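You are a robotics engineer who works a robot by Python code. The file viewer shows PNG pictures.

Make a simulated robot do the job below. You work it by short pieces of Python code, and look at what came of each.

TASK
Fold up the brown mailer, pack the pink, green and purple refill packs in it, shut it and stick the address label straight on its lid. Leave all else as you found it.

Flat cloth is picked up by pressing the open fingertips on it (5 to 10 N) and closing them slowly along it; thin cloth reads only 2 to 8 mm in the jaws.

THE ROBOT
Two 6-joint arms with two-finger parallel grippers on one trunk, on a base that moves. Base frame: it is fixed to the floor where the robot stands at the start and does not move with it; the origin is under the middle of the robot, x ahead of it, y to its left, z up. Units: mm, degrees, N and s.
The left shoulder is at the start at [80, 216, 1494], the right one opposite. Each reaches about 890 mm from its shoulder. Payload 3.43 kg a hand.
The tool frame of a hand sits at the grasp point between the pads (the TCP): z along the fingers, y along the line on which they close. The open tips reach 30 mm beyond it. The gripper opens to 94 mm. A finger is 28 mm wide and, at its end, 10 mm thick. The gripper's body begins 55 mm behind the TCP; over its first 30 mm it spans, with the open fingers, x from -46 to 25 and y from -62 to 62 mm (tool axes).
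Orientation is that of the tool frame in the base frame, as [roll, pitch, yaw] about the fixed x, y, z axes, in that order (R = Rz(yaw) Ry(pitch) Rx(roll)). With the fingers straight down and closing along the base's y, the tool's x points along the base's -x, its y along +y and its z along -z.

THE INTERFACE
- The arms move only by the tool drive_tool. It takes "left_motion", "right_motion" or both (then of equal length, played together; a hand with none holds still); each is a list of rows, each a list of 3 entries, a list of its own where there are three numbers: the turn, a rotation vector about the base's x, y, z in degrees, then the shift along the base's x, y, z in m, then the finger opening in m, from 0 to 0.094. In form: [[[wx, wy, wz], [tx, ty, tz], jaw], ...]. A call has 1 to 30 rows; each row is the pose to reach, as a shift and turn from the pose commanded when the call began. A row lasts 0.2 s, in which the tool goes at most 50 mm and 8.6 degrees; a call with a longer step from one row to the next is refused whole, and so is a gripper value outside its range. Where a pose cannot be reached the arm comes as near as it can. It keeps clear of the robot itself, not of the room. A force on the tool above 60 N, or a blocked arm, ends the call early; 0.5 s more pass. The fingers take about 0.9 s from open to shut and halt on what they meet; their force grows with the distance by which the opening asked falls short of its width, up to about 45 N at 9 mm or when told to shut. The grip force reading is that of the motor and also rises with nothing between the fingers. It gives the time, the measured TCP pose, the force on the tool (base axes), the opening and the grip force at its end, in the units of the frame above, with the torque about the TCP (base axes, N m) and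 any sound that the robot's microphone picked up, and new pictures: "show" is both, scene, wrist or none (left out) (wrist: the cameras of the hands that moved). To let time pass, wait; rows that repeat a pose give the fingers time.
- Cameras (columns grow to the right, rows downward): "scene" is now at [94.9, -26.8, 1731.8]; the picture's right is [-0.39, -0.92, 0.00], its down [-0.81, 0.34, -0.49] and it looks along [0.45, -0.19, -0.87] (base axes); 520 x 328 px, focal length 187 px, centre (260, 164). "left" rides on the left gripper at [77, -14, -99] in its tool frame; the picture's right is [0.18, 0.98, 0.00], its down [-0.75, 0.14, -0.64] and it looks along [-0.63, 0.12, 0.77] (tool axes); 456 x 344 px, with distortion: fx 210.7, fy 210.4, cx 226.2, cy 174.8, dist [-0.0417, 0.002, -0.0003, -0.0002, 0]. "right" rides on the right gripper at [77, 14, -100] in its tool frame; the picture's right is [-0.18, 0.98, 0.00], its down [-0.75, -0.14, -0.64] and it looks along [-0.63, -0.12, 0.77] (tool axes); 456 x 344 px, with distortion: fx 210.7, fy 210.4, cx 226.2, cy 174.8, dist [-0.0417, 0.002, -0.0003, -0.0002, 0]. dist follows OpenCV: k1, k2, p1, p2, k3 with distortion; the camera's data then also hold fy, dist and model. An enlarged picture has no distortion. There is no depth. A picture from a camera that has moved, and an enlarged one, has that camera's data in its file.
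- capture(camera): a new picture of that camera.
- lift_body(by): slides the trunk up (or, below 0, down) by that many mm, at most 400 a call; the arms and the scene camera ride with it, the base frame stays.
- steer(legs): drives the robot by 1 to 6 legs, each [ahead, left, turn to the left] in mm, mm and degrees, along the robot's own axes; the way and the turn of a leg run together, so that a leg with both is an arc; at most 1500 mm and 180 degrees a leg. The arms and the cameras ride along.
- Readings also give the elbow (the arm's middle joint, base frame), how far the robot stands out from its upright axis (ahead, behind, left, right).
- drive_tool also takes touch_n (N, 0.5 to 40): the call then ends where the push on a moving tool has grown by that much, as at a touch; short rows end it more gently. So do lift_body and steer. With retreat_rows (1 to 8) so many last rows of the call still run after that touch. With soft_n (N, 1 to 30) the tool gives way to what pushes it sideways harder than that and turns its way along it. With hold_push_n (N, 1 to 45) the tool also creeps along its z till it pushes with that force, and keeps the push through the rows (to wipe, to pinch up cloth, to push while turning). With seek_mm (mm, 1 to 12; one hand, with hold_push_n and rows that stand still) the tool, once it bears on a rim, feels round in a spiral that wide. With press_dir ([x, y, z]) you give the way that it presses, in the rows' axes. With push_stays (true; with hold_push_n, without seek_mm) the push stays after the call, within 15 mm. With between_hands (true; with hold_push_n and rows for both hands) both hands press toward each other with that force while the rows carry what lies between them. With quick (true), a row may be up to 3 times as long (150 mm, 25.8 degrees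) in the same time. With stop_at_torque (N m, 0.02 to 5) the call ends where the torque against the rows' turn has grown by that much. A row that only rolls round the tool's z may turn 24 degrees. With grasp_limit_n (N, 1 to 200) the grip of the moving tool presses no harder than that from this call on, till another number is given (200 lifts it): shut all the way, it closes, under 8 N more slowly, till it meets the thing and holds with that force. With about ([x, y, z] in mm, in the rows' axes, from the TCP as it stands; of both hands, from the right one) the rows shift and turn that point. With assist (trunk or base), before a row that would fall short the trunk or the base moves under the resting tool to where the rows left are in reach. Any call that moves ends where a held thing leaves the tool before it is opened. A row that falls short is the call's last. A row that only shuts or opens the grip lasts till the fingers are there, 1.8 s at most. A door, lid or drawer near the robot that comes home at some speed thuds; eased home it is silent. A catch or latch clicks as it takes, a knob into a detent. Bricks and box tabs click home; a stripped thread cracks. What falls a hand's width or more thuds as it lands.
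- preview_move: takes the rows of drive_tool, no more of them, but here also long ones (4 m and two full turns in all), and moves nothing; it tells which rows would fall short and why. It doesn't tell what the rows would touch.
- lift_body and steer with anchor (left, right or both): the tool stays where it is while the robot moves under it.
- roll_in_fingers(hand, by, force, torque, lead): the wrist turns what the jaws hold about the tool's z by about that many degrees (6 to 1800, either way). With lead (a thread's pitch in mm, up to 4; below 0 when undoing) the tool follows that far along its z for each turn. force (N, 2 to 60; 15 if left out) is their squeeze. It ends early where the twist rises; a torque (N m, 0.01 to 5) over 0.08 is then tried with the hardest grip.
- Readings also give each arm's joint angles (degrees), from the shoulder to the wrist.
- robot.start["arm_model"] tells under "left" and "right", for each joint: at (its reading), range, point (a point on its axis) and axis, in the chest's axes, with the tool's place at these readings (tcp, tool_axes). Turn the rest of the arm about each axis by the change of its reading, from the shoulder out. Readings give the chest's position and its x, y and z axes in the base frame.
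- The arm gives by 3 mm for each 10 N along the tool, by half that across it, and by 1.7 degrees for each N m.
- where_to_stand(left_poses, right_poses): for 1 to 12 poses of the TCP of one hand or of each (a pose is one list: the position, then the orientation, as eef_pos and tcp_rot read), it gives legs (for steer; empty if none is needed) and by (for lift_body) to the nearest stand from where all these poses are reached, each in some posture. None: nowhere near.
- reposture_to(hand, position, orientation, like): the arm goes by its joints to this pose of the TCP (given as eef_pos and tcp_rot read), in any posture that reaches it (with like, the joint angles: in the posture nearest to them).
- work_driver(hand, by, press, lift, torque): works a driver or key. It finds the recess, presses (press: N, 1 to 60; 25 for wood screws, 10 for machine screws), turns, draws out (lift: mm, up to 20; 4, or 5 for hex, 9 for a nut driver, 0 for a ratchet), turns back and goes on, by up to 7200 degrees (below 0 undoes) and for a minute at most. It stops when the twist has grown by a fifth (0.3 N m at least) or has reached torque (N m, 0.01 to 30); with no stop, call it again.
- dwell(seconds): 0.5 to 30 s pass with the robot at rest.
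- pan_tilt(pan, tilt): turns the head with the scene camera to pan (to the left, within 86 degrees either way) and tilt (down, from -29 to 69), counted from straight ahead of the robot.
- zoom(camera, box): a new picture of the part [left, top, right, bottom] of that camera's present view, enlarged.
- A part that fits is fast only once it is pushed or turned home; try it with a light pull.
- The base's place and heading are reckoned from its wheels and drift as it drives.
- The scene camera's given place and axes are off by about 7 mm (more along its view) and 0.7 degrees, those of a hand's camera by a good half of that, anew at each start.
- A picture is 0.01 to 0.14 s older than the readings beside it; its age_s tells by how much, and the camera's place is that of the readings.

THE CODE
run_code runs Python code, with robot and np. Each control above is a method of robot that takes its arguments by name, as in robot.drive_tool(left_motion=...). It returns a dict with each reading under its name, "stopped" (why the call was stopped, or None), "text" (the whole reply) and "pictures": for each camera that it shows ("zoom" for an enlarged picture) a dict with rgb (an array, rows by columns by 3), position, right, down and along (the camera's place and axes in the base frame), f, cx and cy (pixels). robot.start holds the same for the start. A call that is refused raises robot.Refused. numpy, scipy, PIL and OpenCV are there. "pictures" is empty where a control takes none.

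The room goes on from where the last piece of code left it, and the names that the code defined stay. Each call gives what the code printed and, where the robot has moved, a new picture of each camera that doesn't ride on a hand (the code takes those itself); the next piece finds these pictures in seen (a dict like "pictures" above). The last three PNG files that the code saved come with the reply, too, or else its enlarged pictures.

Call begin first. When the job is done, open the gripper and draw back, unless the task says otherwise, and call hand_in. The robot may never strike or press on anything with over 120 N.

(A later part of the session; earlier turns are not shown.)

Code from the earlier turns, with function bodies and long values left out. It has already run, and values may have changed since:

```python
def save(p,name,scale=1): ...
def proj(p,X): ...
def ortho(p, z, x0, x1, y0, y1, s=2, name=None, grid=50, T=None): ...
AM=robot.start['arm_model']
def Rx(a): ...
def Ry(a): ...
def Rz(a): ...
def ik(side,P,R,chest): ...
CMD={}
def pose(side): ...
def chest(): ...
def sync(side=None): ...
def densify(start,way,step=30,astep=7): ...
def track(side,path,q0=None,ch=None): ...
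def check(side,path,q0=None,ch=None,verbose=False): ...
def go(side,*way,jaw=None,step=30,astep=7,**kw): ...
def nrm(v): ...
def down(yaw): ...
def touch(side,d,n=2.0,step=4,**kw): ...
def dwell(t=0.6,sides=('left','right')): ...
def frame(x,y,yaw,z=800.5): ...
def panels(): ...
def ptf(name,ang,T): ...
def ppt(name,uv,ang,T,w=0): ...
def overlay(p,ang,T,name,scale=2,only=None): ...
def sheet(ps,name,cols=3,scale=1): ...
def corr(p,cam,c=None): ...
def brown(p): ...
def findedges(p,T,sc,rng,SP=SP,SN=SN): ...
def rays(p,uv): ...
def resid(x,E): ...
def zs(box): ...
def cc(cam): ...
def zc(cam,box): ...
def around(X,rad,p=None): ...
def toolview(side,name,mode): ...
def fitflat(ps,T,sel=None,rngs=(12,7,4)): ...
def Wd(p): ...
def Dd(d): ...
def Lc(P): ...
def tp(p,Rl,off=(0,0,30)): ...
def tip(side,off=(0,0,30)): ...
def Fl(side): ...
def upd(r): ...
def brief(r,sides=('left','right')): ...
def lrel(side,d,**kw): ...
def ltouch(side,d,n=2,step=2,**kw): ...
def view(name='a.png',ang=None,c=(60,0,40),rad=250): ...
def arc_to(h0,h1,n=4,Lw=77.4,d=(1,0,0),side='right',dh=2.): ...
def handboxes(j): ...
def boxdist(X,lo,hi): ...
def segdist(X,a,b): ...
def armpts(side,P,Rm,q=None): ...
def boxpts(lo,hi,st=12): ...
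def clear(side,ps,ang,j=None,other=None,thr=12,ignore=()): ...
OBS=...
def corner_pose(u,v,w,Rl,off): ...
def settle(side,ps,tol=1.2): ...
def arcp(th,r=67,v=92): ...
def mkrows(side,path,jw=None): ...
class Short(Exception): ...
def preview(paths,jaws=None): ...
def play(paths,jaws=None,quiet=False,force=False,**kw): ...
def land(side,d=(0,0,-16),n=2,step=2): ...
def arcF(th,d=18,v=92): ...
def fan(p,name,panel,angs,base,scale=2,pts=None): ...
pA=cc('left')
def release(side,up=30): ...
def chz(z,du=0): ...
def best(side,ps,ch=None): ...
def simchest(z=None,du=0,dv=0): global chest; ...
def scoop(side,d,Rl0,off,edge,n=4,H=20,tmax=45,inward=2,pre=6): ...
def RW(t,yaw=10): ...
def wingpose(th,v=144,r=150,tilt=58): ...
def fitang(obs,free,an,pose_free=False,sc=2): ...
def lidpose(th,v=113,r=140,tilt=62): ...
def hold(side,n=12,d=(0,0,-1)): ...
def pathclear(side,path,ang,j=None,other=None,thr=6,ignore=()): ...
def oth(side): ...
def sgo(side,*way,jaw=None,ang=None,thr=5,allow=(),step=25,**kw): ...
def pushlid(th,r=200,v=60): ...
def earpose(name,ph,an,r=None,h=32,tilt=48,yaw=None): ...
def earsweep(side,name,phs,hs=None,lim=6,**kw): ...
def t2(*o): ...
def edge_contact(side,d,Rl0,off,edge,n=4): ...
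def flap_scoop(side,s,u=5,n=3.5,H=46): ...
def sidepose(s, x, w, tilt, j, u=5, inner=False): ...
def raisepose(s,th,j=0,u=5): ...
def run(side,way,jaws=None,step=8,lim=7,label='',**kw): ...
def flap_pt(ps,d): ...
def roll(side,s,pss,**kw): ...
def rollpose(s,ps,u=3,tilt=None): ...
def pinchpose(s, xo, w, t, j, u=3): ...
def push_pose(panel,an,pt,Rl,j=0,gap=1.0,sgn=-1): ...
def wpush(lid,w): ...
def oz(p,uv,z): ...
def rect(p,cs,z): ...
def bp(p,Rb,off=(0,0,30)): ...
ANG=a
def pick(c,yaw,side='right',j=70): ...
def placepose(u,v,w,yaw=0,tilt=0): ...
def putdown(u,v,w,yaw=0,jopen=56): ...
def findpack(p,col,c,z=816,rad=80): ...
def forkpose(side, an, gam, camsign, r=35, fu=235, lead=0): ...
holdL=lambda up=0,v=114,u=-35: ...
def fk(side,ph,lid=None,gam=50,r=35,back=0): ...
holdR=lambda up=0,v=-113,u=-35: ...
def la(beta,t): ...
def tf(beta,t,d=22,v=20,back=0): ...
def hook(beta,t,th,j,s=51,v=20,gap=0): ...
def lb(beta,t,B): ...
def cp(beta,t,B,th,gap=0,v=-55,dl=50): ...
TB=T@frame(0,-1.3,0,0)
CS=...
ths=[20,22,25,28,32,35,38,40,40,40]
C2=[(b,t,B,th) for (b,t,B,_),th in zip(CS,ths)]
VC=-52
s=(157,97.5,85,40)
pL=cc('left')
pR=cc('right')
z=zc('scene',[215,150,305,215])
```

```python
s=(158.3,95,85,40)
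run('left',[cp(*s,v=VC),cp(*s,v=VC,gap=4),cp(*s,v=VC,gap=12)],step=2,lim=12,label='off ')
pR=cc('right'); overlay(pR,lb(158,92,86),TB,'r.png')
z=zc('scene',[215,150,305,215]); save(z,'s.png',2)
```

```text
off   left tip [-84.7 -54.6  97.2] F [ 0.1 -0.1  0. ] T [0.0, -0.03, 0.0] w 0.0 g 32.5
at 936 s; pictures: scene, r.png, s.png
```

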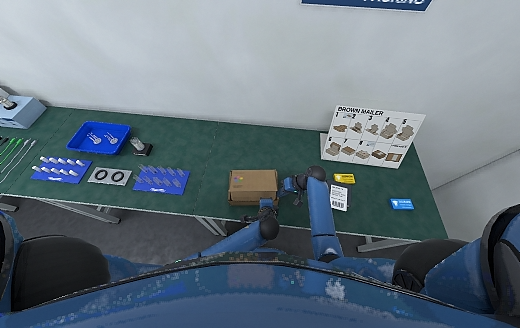

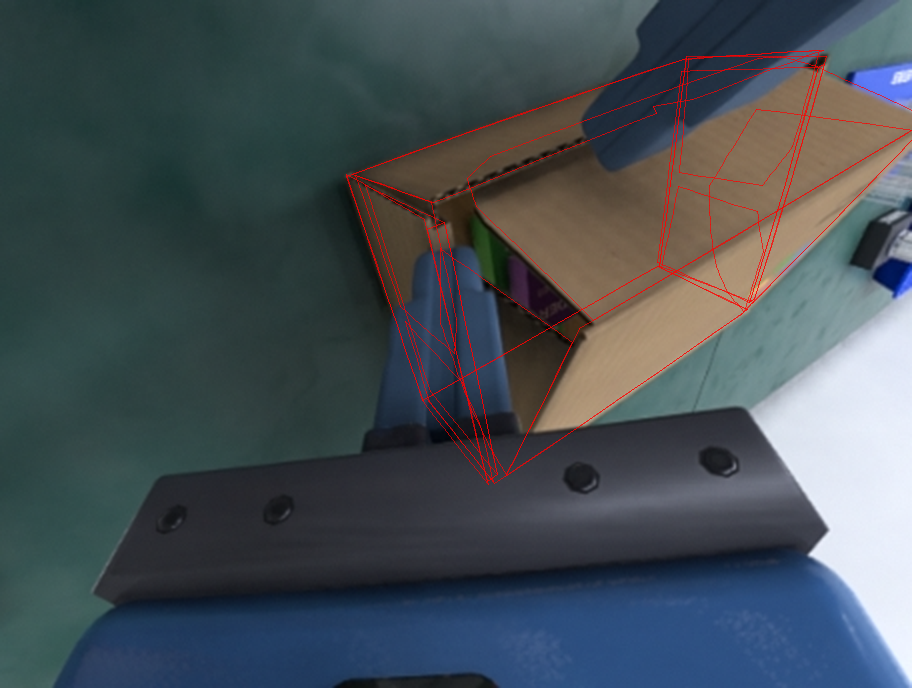

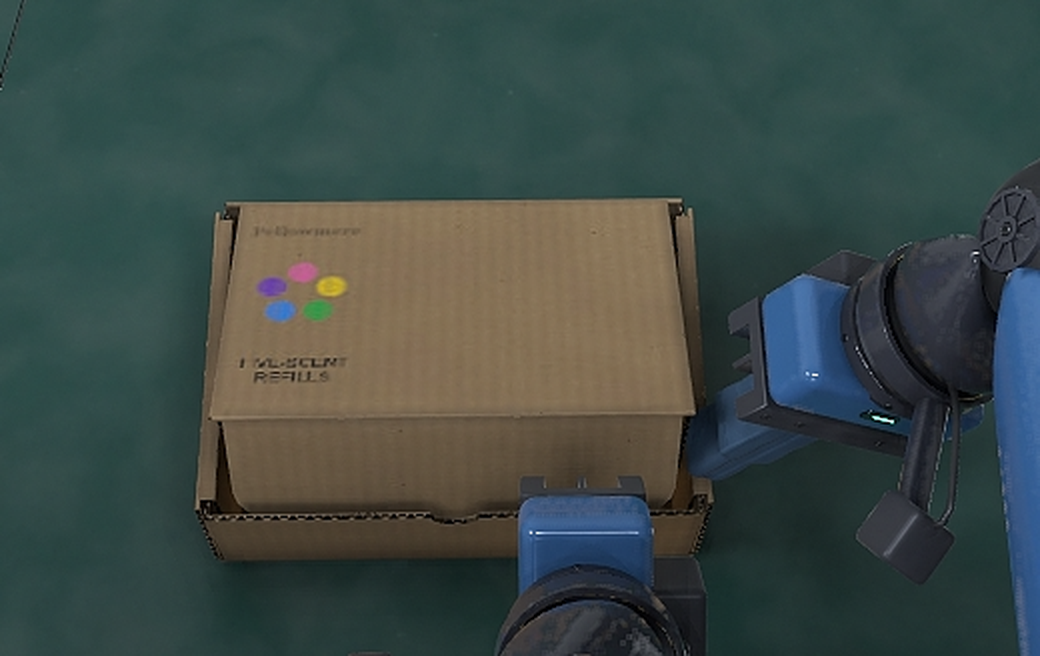

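```python
def cl(beta,B=86,th=8,gap=0,v=0,s=130):
    an=lb(beta,90,B); C=Lc(ppt('lid',[(151.351+s,v)],an,TB)[0]); al=np.radians(beta); r=np.radians(th)
    n=np.array([np.sin(al),0,-np.cos(al)]); z=np.array([np.sin(r),0,-np.cos(r)]); y=np.array([np.cos(r),0,np.sin(r)])
    return tp(C+n*(4.5+gap)+7*y+3.5*z,Ry(-th)@down(-90))
ANG.update(B=86,lid=72,tuck=93)
way=[tp((-88,-45,125),Ry(-35)@down(-90)),tp((-75,-25,160),Ry(-22)@down(-90)),cl(158,gap=22),cl(158,gap=6)]
print([best('left',w)[0] for w in way])
sgo('left',*way,quiet=True,thr=3)
run('left',[cl(158),cl(161),cl(164)],step=3,lim=10,label='164 ')
sync('right'); P,Rm=pose('right')
rows=[[[0,0,0],(Dd(d)/1000).tolist(),0] for d in[(0,0,4),(0,-1,10),(0,-8,17),(0,-25,30),(0,-50,50)]]
r=upd(robot.drive_tool(right_motion=rows)); sync('right'); brief(r)
z=zc('scene',[215,150,305,215]); save(z,'s.png',2)
pR=cc('right'); overlay(pR,lb(164,91,86),TB,'r.png')
```

```text
[35, 21, 13, 15]
164   left tip [-38.5  -0.1 115.8] F [ 1.7 -0.8  1.2] T [-0.0, -0.06, -0.01] w 0.0 g 31.9
  left tip [-37.1  -0.8 116.1] F [ 0.1 -0.   0. ] T [0.0, -0.06, 0.03] w 0.0 g 31.7
  right tip [ -49.8 -166.8  123.2] F [-0.5 -0.5 -0.7] T [0.02, 0.01, 0.0] w 0.0 g 34.0
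at 943 s; pictures: scene, s.png, r.png
```

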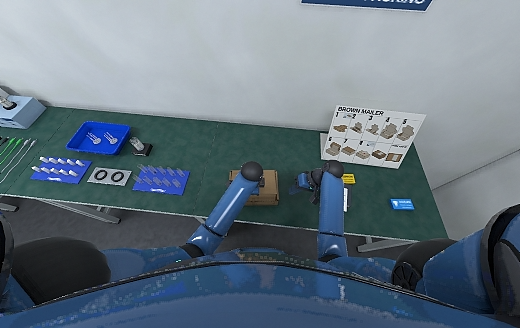

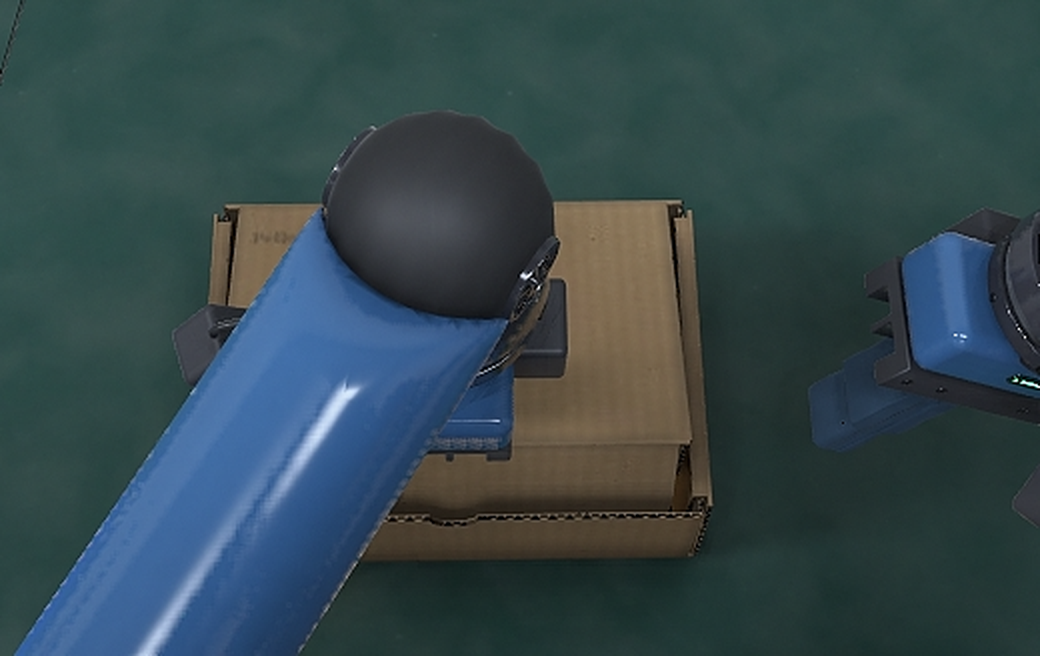

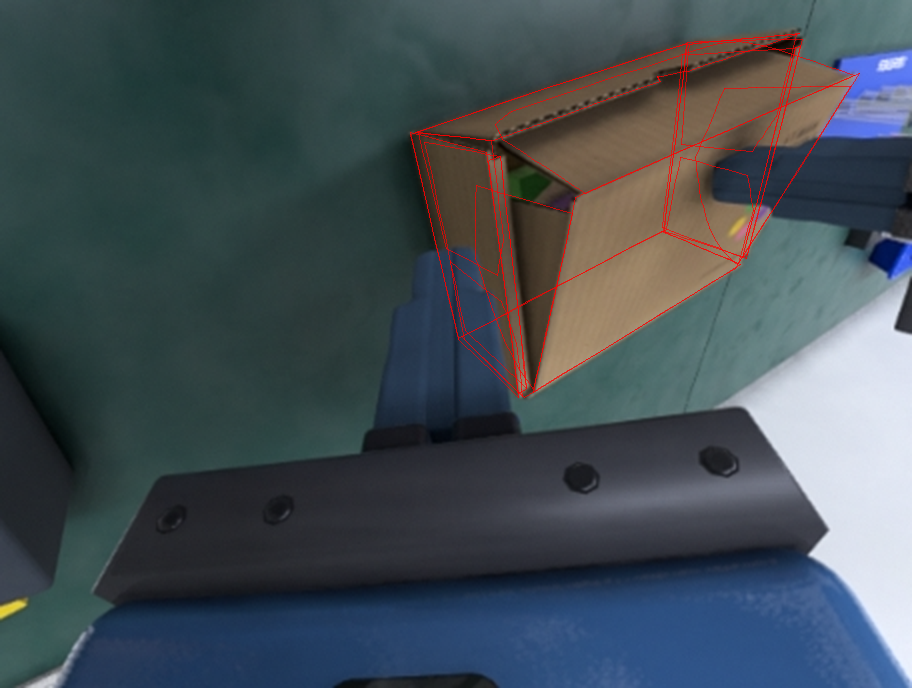

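```python
run('left',[cl(b) for b in (168,172,176,179)],step=4,lim=10,label='179 ')
pR=cc('right'); overlay(pR,lb(179,86,86),TB,'r0.png')
r=ltouch('left',(0,0,-12),7,1.5)
dwell(0.6,['left'])
pR=cc('right'); save(pR,'r.png',2)
```

```text
179   left tip [-43.1  -2.9  83.1] F [0.6 0.1 0.7] T [-0.01, -0.01, -0.01] w 0.0 g 32.0
  left tip [-43.5  -2.5  76.9] F [-0.   0.4  3.8] T [0.01, 0.02, 0.02] w 0.0 g 32.1
  STOPPED: stopped in row 7 (left hand): the force on the tool changed by as much as was asked; the commanded pose now li
  left tip [-43.5  -2.4  76.9] F [-0.   0.2  2.9] T [-0.03, -0.0, 0.01] w 0.0 g 31.6
at 949 s; pictures: scene, r0.png, r.png
```

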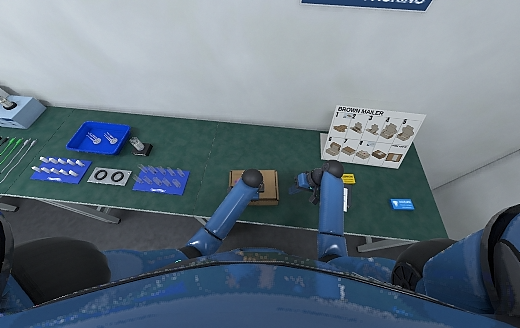

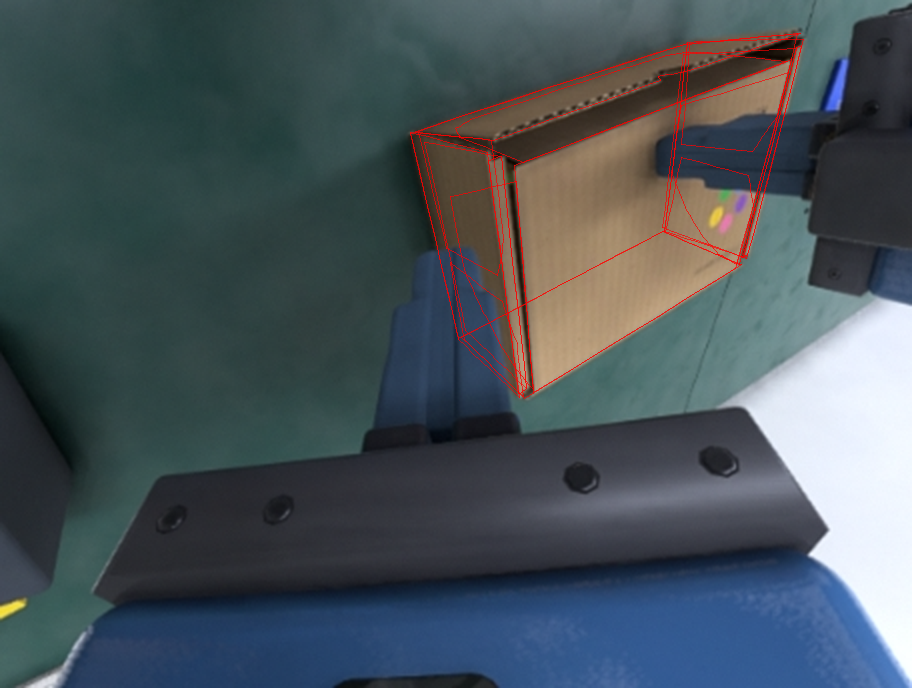

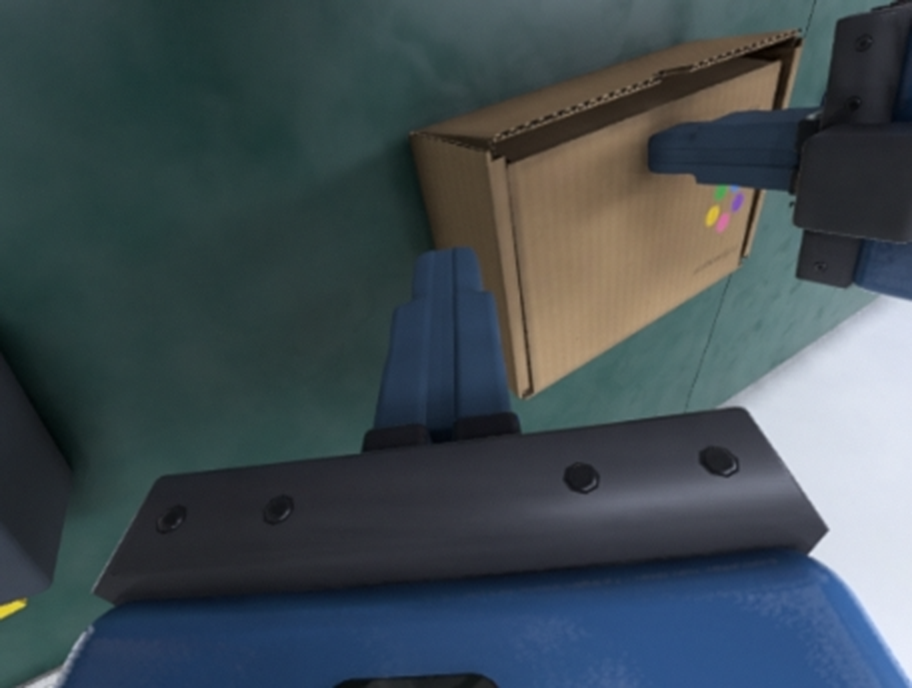

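```python
release('left',30)
sgo('left',tp((-30,60,170),Ry(-20)@down(-70)),tp((-20,215,165),Rx(-15)@Ry(-15)@down(-30)),ang=lb(180,86,86),quiet=True)
dwell(2.0)
ANG.update(B=86,lid=94,tuck=86,wR=90,wL=93)
pR=cc('right'); overlay(pR,ANG,TB,'r.png'); pL=cc('left'); overlay(pL,ANG,TB,'l.png')
z=zc('scene',[215,150,305,215]); save(z,'s.png',2)
```

```text
left tip [-44.4  -3.2 106. ] F [ 0.1  0.1 -0.4] T [-0.01, -0.03, 0.02] w 0.0 g 31.7
  left tip [-19.5 218.1 165.6] F [ 0.1 -0.2 -0.1] T [0.0, 0.0, -0.03] w 0.0 g 32.0
  right tip [ -49.8 -166.7  122.8] F [0.1 0.2 0.2] T [-0.01, -0.01, 0.02] w 0.0 g 33.9
at 955 s; pictures: scene, r.png, l.png, s.png
```

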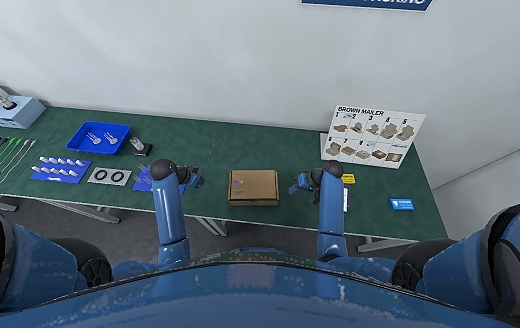

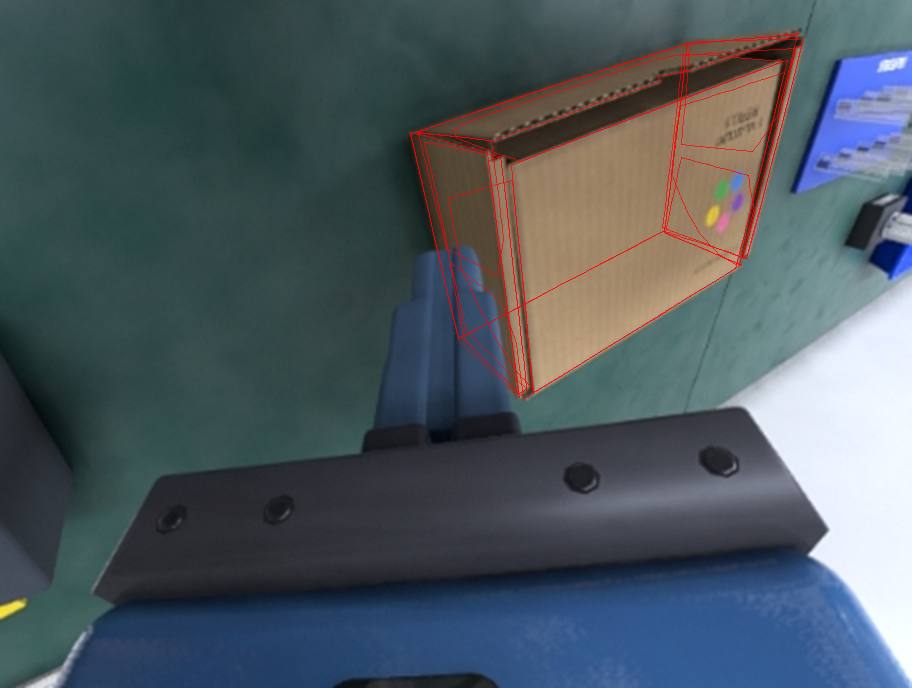

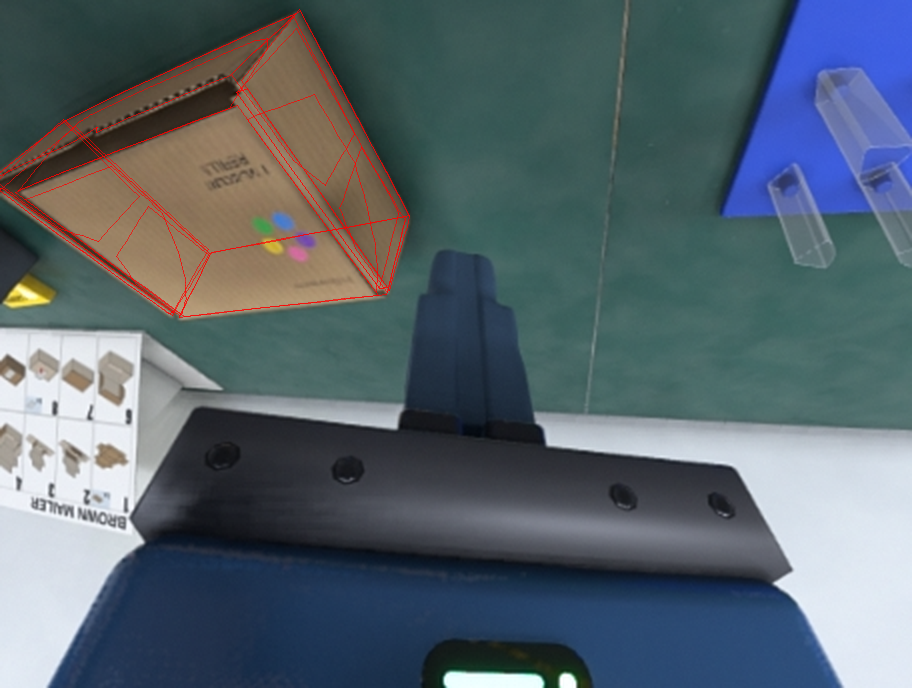

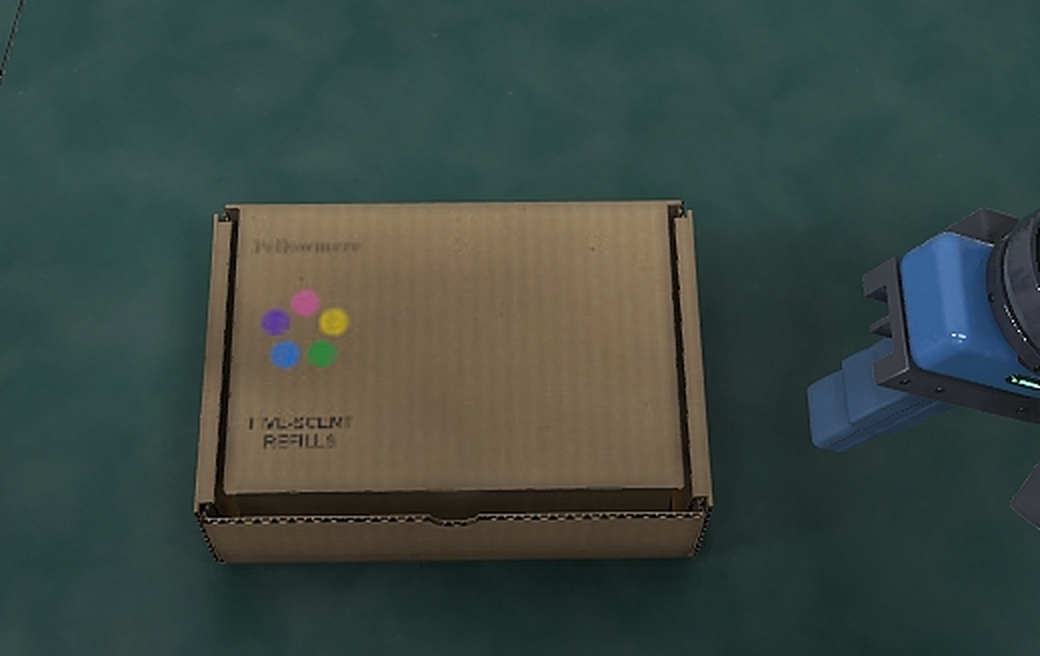

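```python
z=zc('scene',[368,143,408,168]); save(z,'card.png',2)
print(OBS['printer'].min(0),OBS['printer'].max(0))
ps=bp((600,-392,960),Ry(-35)@down(0))
print(best('right',ps))
for tl in(20,35,50,70,90):
    for x in (600,640):
        ps=bp((x,-392,900),Ry(-tl)@down(0)); print(tl,x,best('right',ps))
```

```text
[ 624. -455.  800.] [ 776. -333.  877.]
(17, [48, -32, 0, 130, 21, -69, -38])
20 600 (27, [40, -24, 0, 120, 9, -78, -27])
20 640 (31, [35, -18, 0, 116, 8, -79, -22])
35 600 (28, [48, -32, 0, 119, 23, -60, -42])
35 640 (31, [42, -26, 0, 116, 18, -60, -33])
50 600 (31, [61, -35, 0, 113, 47, -50, -70])
50 640 (35, [50, -31, 0, 111, 41, -44, -57])
70 600 (29, [78, -34, 0, 99, 81, -60, -108])
70 640 (35, [61, -31, 0, 97, 85, -44, -104])
90 600 (21, [86, -26, 0, 77, 101, -77, -131])
90 640 (41, [66, -24, 0, 76, -65, 62, 46])
at 955 s; pictures: card.png
```

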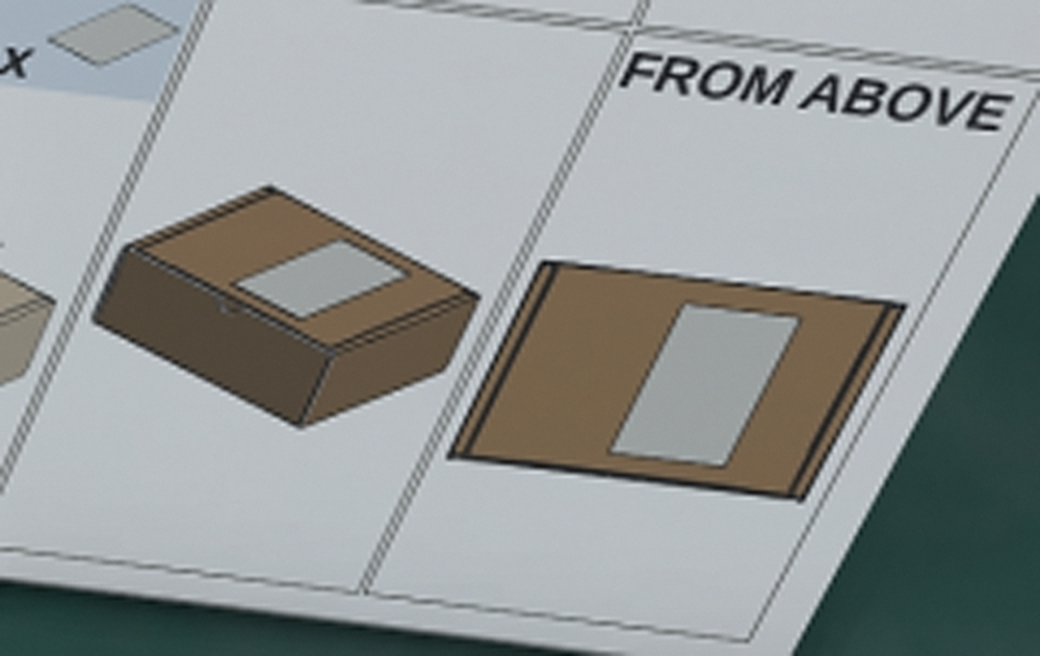

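```python
import cv2
H=cv2.getPerspectiveTransform(np.float32([(543,260),(907,305),(803,501),(447,457)]),np.float32([(75,115.9),(75,-115.9),(-75,-115.9),(-75,115.9)]))
L=cv2.perspectiveTransform(np.float32([[(686,303),(802,318),(724,467),(608,452)]]),H)[0]; print(L,L.mean(0))
ps=bp((668,-392,935),Ry(-30)@down(0))
way=[tp((-45,-235,175),Rx(20)@Ry(-15)@down(-5)),ps]
print([best('right',w) for w in way])
sgo('right',*way,jaw=40,quiet=True)
dwell(0.5,['right'])
pA=cc('right'); save(pA,'r.png',2)
```

```text
[[ 57.2  17.2]
 [ 56.7 -57.1]
 [-57.2 -56.8]
 [-56.8  18.8]] [ -0.  -19.5]
[(14, [17, -9, 0, 121, 24, -101, -3]), (27, [36, -20, 0, 120, 12, -73, -24])]
Traceback (most recent call last):
  File "code149", line 7, in <module>
    sgo('right',*way,jaw=40,quiet=True)
    ~~~^^^^^^^^^^^^^^^^^^^^^^^^^^^^^^^^
  File "code49", line 17, in sgo
    return play({side:path},{side:jaw} if jaw is not None else None,**kw)
  File "code28", line 17, in play
    if 'fall short' in t: raise Short(t)
                          ^^^^^^^^^^^^^^
Short: right hand would fall short: row 10, 11 (row 10: the arm would meet the robot's body; short by 19.0 mm and 3.0 degrees; the last pose is in reach with the trunk moved by -150.0 mm; with assist the robot looks for a place from which the rows are in reach)
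at 955 s; pictures: scene
```

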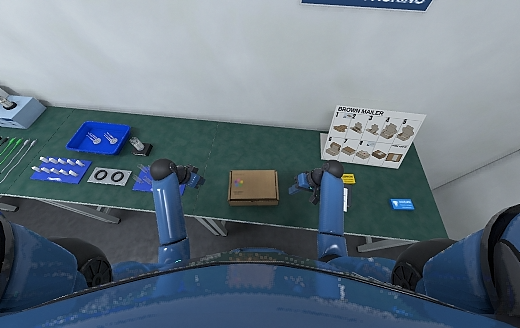

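```python
def chat(x,y,h,z): return (np.array([x,y,z],float),Rz(h))
Rp=Ry(-90)@down(90)
pick_poses=[bp((650,-393,874),Rp),bp((560,-393,880),Rp),bp((560,-393,930),Rp),bp((668,-392,935),Ry(-30)@down(0))]
Rpl=Ry(-80)@down(90)
place_poses=[tp((-35,-19.5,95),Rpl),tp((-35,-19.5,140),Rpl),tp((-100,-19.5,105),Rpl)]
def elb(side,ps,ch):
    b=best(side,ps,ch)
    if b is None: return None
    return (b[0],b[1])
for x,y,h in[(0,-200,0),(-40,-200,0),(40,-200,0),(0,-120,0),(0,-150,13.3),(0,-250,13.3),(60,-60,13.3),(20,0,13.3),(-40,-100,13.3)]:
    for z in(1400,1280):
        ch=chat(x,y,h,z)
        print(x,y,h,z,'pick',[None if b is None else b[0] for b in(elb('right',q,ch) for q in pick_poses)],elb('right',pick_poses[1],ch),'place',[None if b is None else b[0] for b in(elb('right',q,ch) for q in place_poses)],elb('right',place_poses[0],ch))
```

```text
0 -200 0 1400 pick [48, 55, 52, 36] (55, [-5, -11, 0, 78, 13, 23, -102]) place [31, 47, 52] (31, [-47, 25, 0, 44, -105, -34, 24])
0 -200 0 1280 pick [55, 41, 32, 17] (41, [-5, -17, 0, 106, -101, -5, 11]) place [60, 60, 55] (60, [-47, 18, 0, 76, -66, -36, -22])
-40 -200 0 1400 pick [38, 60, 58, 40] (60, [-5, -5, 0, 72, 12, 23, -101]) place [14, 37, 45] (14, [-44, 35, 0, 26, -119, -34, 39])
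-40 -200 0 1280 pick [47, 46, 37, 22] (46, [-5, -11, 0, 101, -91, -5, 1]) place [56, 63, 59] (56, [-44, 23, 0, 69, -67, -32, -21])
40 -200 0 1400 pick [56, 49, 46, 34] (49, [-6, -17, 0, 83, 15, 25, -104]) place [41, 54, 50] (41, [-51, 19, 0, 54, -97, -37, 16])
40 -200 0 1280 pick [49, 37, 27, 14] (37, [-6, -23, 0, 110, -114, -7, 24]) place [56, 56, 50] (56, [-51, 14, 0, 83, -66, -40, -23])
0 -120 0 1400 pick [47, 56, 53, 36] (56, [13, -10, 0, 77, -31, 26, -61]) place [50, 61, 63] (50, [-40, 13, 0, 62, -99, -25, 14])
0 -120 0 1280 pick [56, 42, 32, 17] (42, [13, -16, 0, 105, -86, 13, -4]) place [58, 51, 45] (58, [-40, 9, 0, 89, -55, -31, -35])
0 -150 13.3 1400 pick [57, 49, 45, 33] (49, [28, -17, 0, 83, -33, 28, -60]) place [57, 66, 63] (57, [-31, 7, 0, 70, -93, -30, 9])
0 -150 13.3 1280 pick [48, 36, 27, 13] (36, [28, -24, 0, 111, -79, 15, -11]) place [52, 45, 41] (52, [-31, 4, 0, 95, -58, -36, -31])
0 -250 13.3 1400 pick [57, 49, 40, 33] (49, [0, -17, 0, 83, 31, 27, -118]) place [35, 50, 53] (35, [-40, 22, 0, 48, -98, -39, 19])
0 -250 13.3 1280 pick [48, 36, 27, 13] (36, [0, -24, 0, 111, -102, -14, 12]) place [67, 60, 56] (67, [-40, 16, 0, 79, -69, -42, -20])
60 -60 13.3 1400 pick [59, 48, 44, 30] (48, [59, -18, 0, 84, -68, 50, -32]) place [56, 49, 47] (56, [-27, -10, 0, 88, -91, -26, 6])
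60 -60 13.3 1280 pick [45, 36, 26, 9] (36, [59, -25, 0, 111, -87, 46, -5]) place [35, 27, 26] (35, [-27, -13, 0, 112, -53, -33, -36])
20 0 13.3 1400 pick [48, 45, 45, 32] (45, [62, -7, 0, 75, -71, 52, -29]) place [56, 49, 46] (56, [-12, -10, 0, 88, -98, -11, 10])
20 0 13.3 1280 pick [55, 44, 35, 13] (44, [62, -13, 0, 103, -90, 49, -1]) place [35, 27, 25] (35, [-12, -12, 0, 112, -30, -23, -60])
-40 -100 13.3 1400 pick [47, 57, 54, 36] (57, [36, -9, 0, 76, -48, 32, -47]) place [58, 66, 62] (58, [-22, 7, 0, 70, -96, -21, 11])
-40 -100 13.3 1280 pick [56, 43, 33, 17] (43, [36, -15, 0, 104, -88, 23, -2]) place [51, 44, 39] (51, [-22, 4, 0, 96, -48, -29, -42])
at 955 s; pictures: none, as the robot has not moved
```

```python
sgo('right',tp((-45,-190,175),Rx(15)@Ry(-15)@down(-5)),quiet=True)
r=upd(robot.steer(legs=[[-241,66,0]])); sync(); print(r['stopped'],r['robot x, y, heading'])
pS=cc('scene'); overlay(pS,ANG,TB,'s.png')
print(tip('left'),tip('right'),chest()[0])
```

```text
None [-38.4, -99.7, 13.2]
[-256.8  285.2  162.3] [-283.1 -119.3  171.4] [ -34.2 -102.2 1471.9]
at 958 s; pictures: scene, s.png
```

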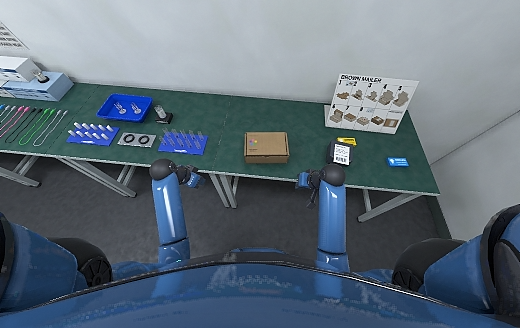

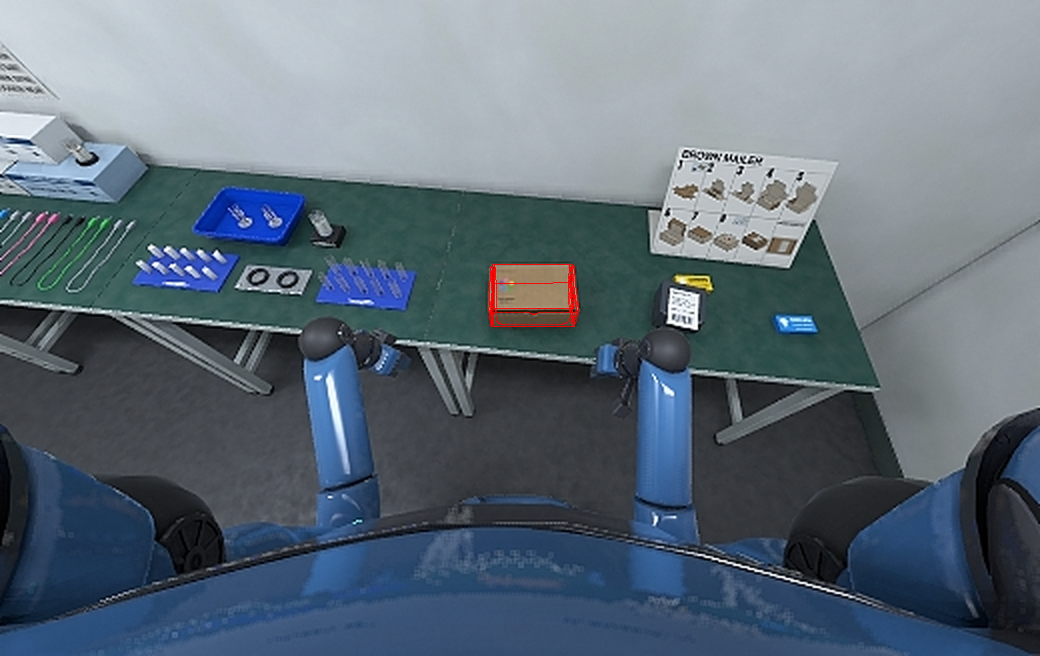

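```python
r=upd(robot.lift_body(by=-70)); sync(); print(chest()[0])
ps=bp((655,-400,925),Ry(-35)@down(0))
way=[bp((480,-260,950),Ry(-25)@down(5)),ps]
print([best('right',w) for w in way])
sgo('right',*way,jaw=60,quiet=True)
dwell(0.5,['right'])
pA=cc('right'); save(pA,'rA.png',2)
ps=bp((575,-393,895),Ry(-80)@down(90))
way=[bp((590,-397,925),Ry(-55)@down(45)),ps]
print([best('right',w) for w in way],check('right',densify(CMD['right'],way,25,7)))
sgo('right',*way,jaw=40,quiet=True)
dwell(0.5,['right'])
pB=cc('right'); save(pB,'rB.png',2)
```

```text
[ -40. -101. 1402.]
[(20, [7, -6, 0, 125, -3, -95, 0]), (42, [27, 15, 0, 91, 8, -73, -14])]
  right tip [ -96.7 -398.1  122.7] F [-0.1  0.3  0.1] T [0.01, -0.0, -0.01] w 60.0 g 0.1
[(42, [32, -4, 0, 105, 20, -49, -70]), (56, [35, -10, 0, 88, -86, 21, -8])] (np.float64(-0.0879313010732119), np.float64(337.419685499211))
[ 628.7 -399.6  948.7] 45.0 [ 27.3  12.6   0.   94.    8.1 -70.  -19.5]
[ 619.7 -399.2  947.7] 47.8 [ 27.5   9.9   0.   96.4   8.2 -67.2 -25.3]
[ 610.7 -398.9  946.8] 48.4 [ 27.8   7.2   0.   98.6   8.8 -64.2 -31.4]
[ 601.6 -398.5  945.9] 46.6 [ 28.3   4.7   0.  100.4   9.8 -61.  -37.9]
[ 592.6 -398.1  945. ] 45.0 [ 28.9   2.2   0.  102.   11.4 -57.8 -44.9]
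[ 583.5 -397.8  944. ] 43.7 [ 29.7  -0.2   0.  103.3  13.6 -54.7 -52.4]
[ 574.5 -397.4  943.1] 42.7 [ 30.7  -2.4   0.  104.3  16.5 -51.6 -60.6]
[ 565.4 -397.   942.2] 41.9 [ 31.9  -4.5   0.  105.1  20.3 -48.8 -69.6]
[ 562.9 -396.5  937. ] 42.9 [ 31.7  -6.1   0.  104.1  21.3 -43.2 -76.3]
[ 560.4 -396.   931.7] 44.2 [ 31.6  -7.4   0.  102.8  23.5 -37.5 -84.1]
[ 557.9 -395.5  926.5] 45.9 [ 31.6  -8.6   0.  101.1  27.3 -32.  -93.6]
[ 555.4 -395.   921.2] 47.9 [  31.8   -9.4    0.    99.1   33.8  -26.9 -105.5]
[ 552.9 -394.5  916. ] 50.2 [  32.3  -10.     0.    96.8   44.   -22.7 -121.2]
[ 550.4 -394.   910.7] 30.4 [  32.9  -10.4    0.    94.1   58.8  -19.9 -141.6]
[ 548.  -393.5  905.5] 6.7 [  33.7  -10.4    0.    91.2   76.9  -19.3 -165.3]
[ 545.5 -393.   900.2] -0.1 [ 34.7 -10.1   0.   88.   93.8 -21.1 172.1]
Traceback (most recent call last):
  File "code152", line 11, in <module>
    sgo('right',*way,jaw=40,quiet=True)
    ~~~^^^^^^^^^^^^^^^^^^^^^^^^^^^^^^^^
  File "code49", line 17, in sgo
    return play({side:path},{side:jaw} if jaw is not None else None,**kw)
  File "code28", line 15, in play
    check(s,p,verbose=True); raise Short(f'{s}: margin {m:.1f} jump {j:.1f}')
                             ^^^^^^^^^^^^^^^^^^^^^^^^^^^^^^^^^^^^^^^^^^^^^^^^
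Short: right: margin -0.1 jump 337.4
at 964 s; pictures: scene, rA.png
```

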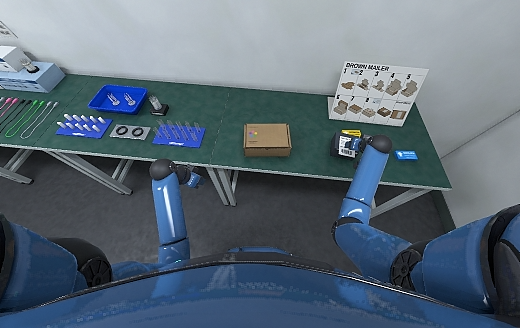

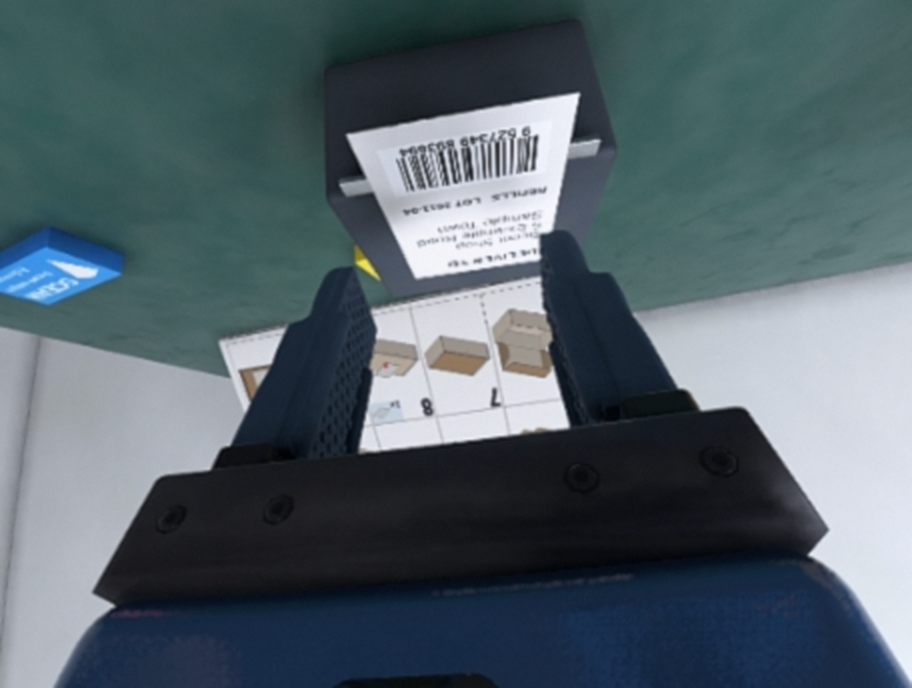

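```python
print(AM['right']['range'])
Rpl=Ry(-82)@down(90)
for z in(1300,1250,1210,1170):
    ch=chz(z)
    way=[bp((590,-397,925),Ry(-55)@down(45)),bp((575,-393,890),Ry(-85)@down(90)),bp((650,-393,874),Rp),bp((650,-393,900),Rp),bp((560,-393,915),Rp),tp((-110,-200,135),Rpl),tp((-60,-19.5,135),Rpl),tp((-35,-19.5,95),Rpl),tp((-100,-19.5,105),Rpl)]
    q0=[t for t in ik('right',*CMD['right'],ch) if t[1][5]<0 and abs(t[1][4])<90]
    q0=max(q0,key=lambda t:t[0])[1]
    path=densify(CMD['right'],way,25,7); res=track('right',path,q0,ch)
    print(z,round(min(t[0] for t in res)),round(max(t[2] for t in res)),[np.round(res[i][1]).astype(int).tolist() for i in(0,17,22,len(res)-4)])
    print('   left',[best('left',tp((55,-19,80),Rz(-yaw)@Ry(-tl)@down(0)),ch) for yaw,tl in((60,35),(60,50),(90,40))])
```

```text
[[-107.0, 107.0], [-66.0, 124.0], [0.0, 0.0], [2.0, 147.0], [-164.0, 164.0], [-115.0, 115.0], [-172.0, 172.0]]
1300 -8 352 [[27, 18, 0, 106, 8, -87, -17], [32, -7, 0, 96, 86, -19, -176], [32, -5, 0, 96, 87, -18, -177], [-22, 4, 0, 91, -60, -25, -29]]
   left [(24, [-16, 53, 0, 37, 26, -65, -50]), (34, [-13, 44, 0, 46, 41, -59, -59]), None]
1250 7 19 [[27, 22, 0, 110, 8, -95, -16], [32, -8, 0, 106, 62, -22, -151], [32, -5, 0, 105, 63, -21, -151], [-22, 4, 0, 99, -46, -30, -45]]
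   left [(34, [-16, 52, 0, 47, 24, -74, -45]), (43, [-13, 44, 0, 56, 38, -66, -52]), None]
1210 14 16 [[27, 26, 0, 112, 8, -101, -15], [32, -7, 0, 112, 49, -26, -137], [32, -5, 0, 112, 48, -25, -135], [-22, 5, 0, 105, -39, -35, -54]]
   left [(35, [-16, 53, 0, 52, 24, -80, -43]), (44, [-13, 45, 0, 61, 36, -71, -48]), None]
1170 8 14 [[27, 30, 0, 114, 8, -107, -14], [32, -6, 0, 118, 39, -31, -126], [32, -3, 0, 118, 39, -30, -125], [-22, 7, 0, 110, -33, -41, -61]]
   left [(30, [-16, 55, 0, 55, 23, -85, -40]), (39, [-13, 47, 0, 65, 35, -76, -44]), None]
at 964 s; pictures: none, as the robot has not moved
```

```python
psL=tp((-10,120,170),Rz(-35)@Ry(-35)@down(0))
print(best('left',psL),best('left',psL,chz(1210)))
sgo('left',tp((-200,260,165),Rz(-20)@Ry(-25)@down(0)),psL,quiet=True)
r=upd(robot.lift_body(by=-190,anchor='both')); sync(); print(r['stopped'],chest()[0]); brief(r)
way=[bp((590,-397,925),Ry(-55)@down(45)),bp((575,-393,892),Ry(-82)@down(90))]
sgo('right',*way,jaw=40,quiet=True)
dwell(0.5)
pB=cc('right'); save(pB,'rB.png',2); pL=cc('left'); overlay(pL,ANG,TB,'l.png')
```

```text
(37, [-8, 26, 0, 84, 15, -78, -25]) (10, [-8, 40, 0, 98, 15, -105, -18])
None [ -40.2 -101.5 1211.8]
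  left tip [ -9.5 120.6 169.6] F [ 1.   0.4 -0.2] T [0.03, 0.02, 0.01] w 0.0 g 31.8
  right tip [ -96.5 -397.8  123.1] F [ 0.1 -0.2 -0.3] T [-0.0, 0.03, 0.0] w 60.0 g 0.1
  left tip [ -9.7 120.6 169.2] F [-0.   0.3  0. ] T [0.01, 0.03, -0.05] w 0.0 g 31.4
  right tip [-172.7 -372.8   91.7] F [ 0.3  0.2 -0.3] T [-0.01, -0.06, 0.0] w 40.0 g 0.1
at 975 s; pictures: scene, rB.png, l.png
```

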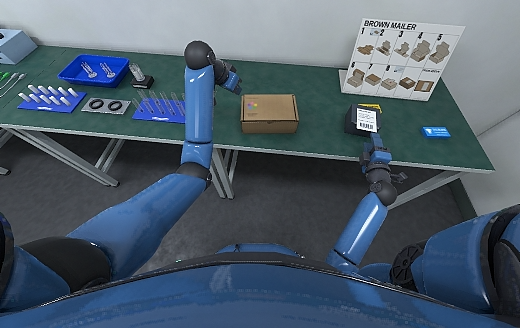

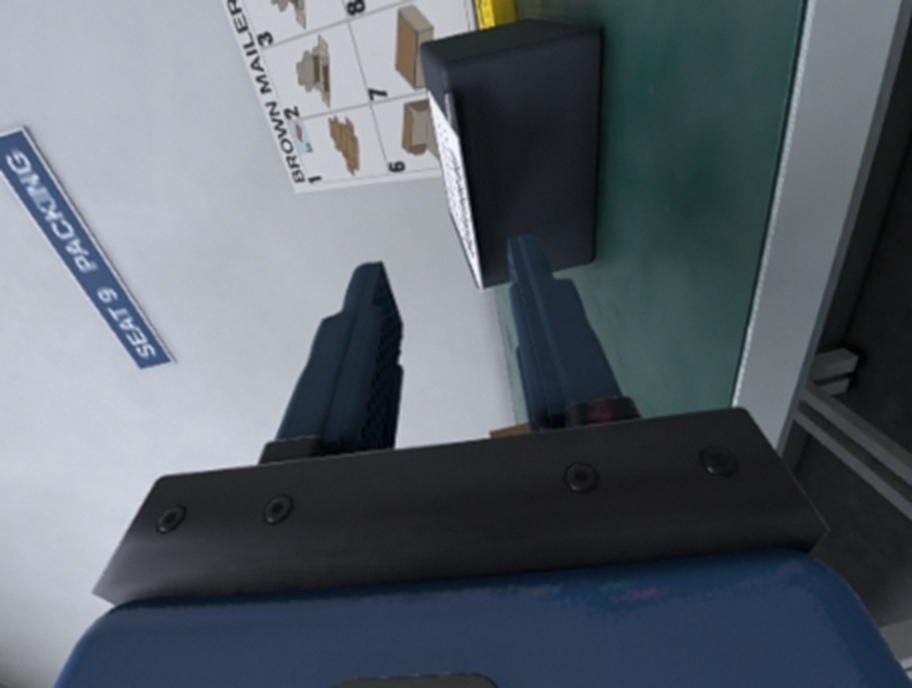

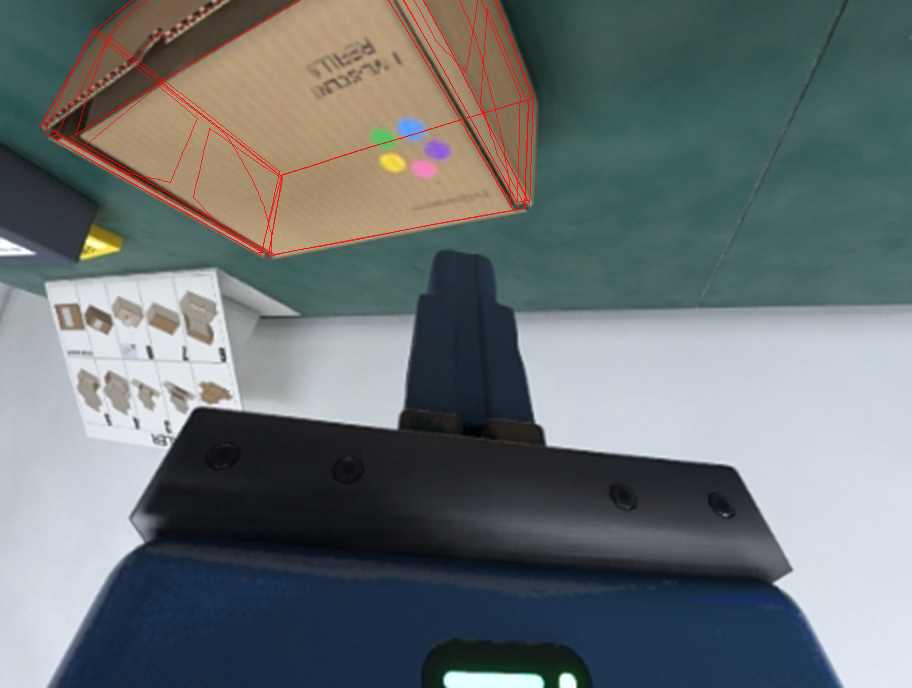

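```python
z=zc('right',[175,30,295,150]); save(z,'z.png',2)
nr=t2((pA,346,132),(pB,455,134)); nl=t2((pA,579,93),(pB,482,289)); fr=t2((pA,415,279),(pB,428,92))
print(np.linalg.norm(nl-nr),np.linalg.norm(fr-nr),np.degrees(np.arctan2(*(fr-nr)[[1,0]])),np.degrees(np.arctan2(-(nl-nr)[0],(nl-nr)[1])))
ortho(pA,float(nl[2]),600,790,-470,-320,s=4,name='o.png',grid=20)
```

```text
[ 628.  -424.6  874. ] [-128.6 -416.4   73.5] [1.7, 1.7]
[ 632.  -349.   873.7] [-106.5 -344.1   73.2] [1.2, 1.2]
[ 739.  -427.   874.9] [ -21.5 -445.6   74.4] [0.7, 0.7]
75.63533725295186 111.01014100578688 -1.265227474573558 -2.96220631468228
at 975 s; pictures: z.png, o.png
```

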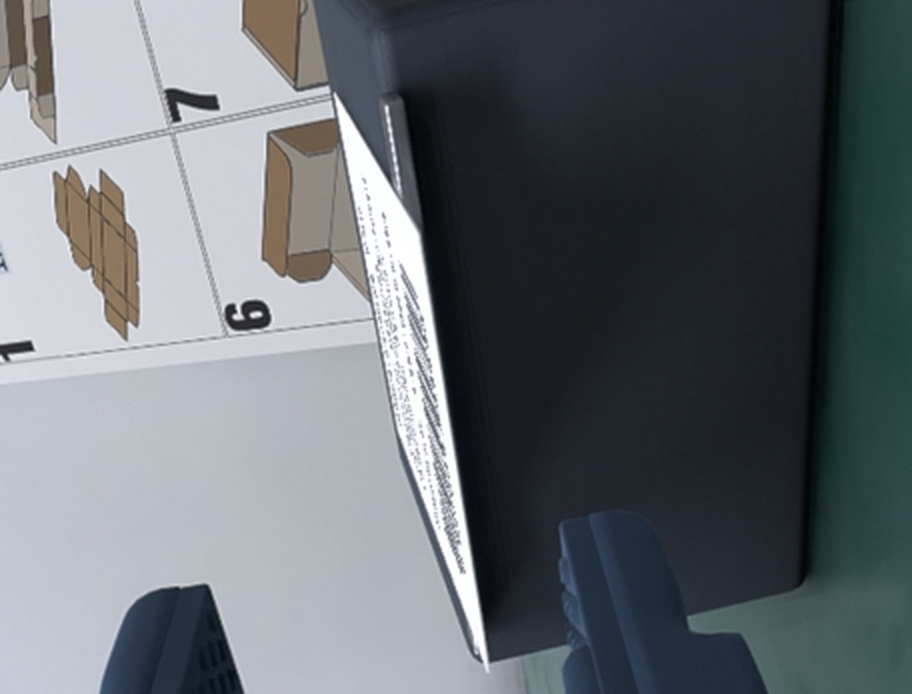

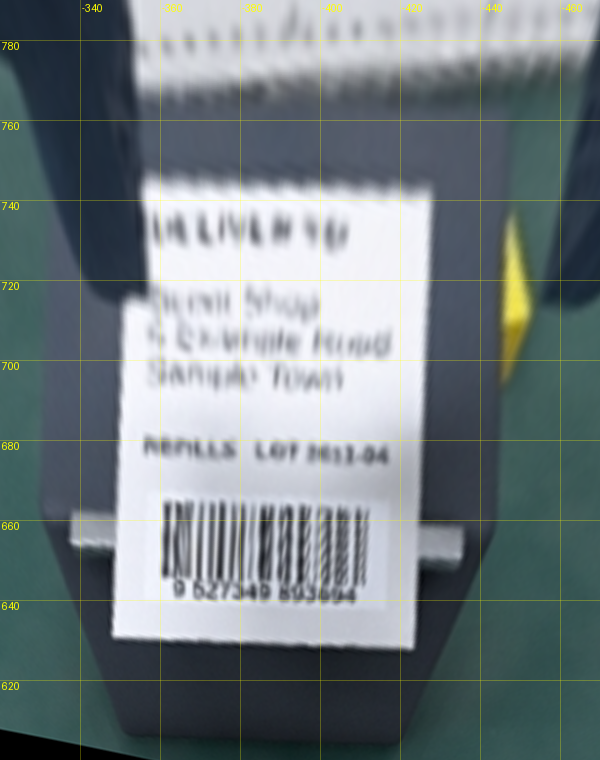

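```python
LY=-2.1; Rk=Rz(LY)@Rp; ex=Rz(LY)[:,0]; E0=np.array([629.3,-386.0,874.3])
pk=lambda d,dz=0: bp(E0+ex*d+np.array([0,0,dz]),Rk)
go('right',pk(-30),pk(-8),jaw=26,step=12,quiet=True); settle('right',pk(-8),0.7)
dwell(0.5,['right']); P,Rm=pose('right'); print(P+30*Rm[:,2],np.round(Rm,3))
pC=cc('right'); save(pC,'rC.png',2)
z=zc('right',[180,60,280,160]); save(z,'z.png',2)
for X in(nr,nl,fr): print((proj(pC,np.array([X]))[0]+.5)*2-.5)
```

```text
right tip [-126.  -377.4   73.9] F [ 0.3  0.  -0.3] T [-0.0, 0.02, -0.01] w 25.9 g 0.1
[ 621.1 -386.1  874.4] [[-0.  0.  1.]
 [-1. -0. -0.]
 [ 0. -1.  0.]]
[421.1 163. ]
[464.  349.4]
[432.3 101.5]
at 977 s; pictures: scene, rC.png, z.png
```

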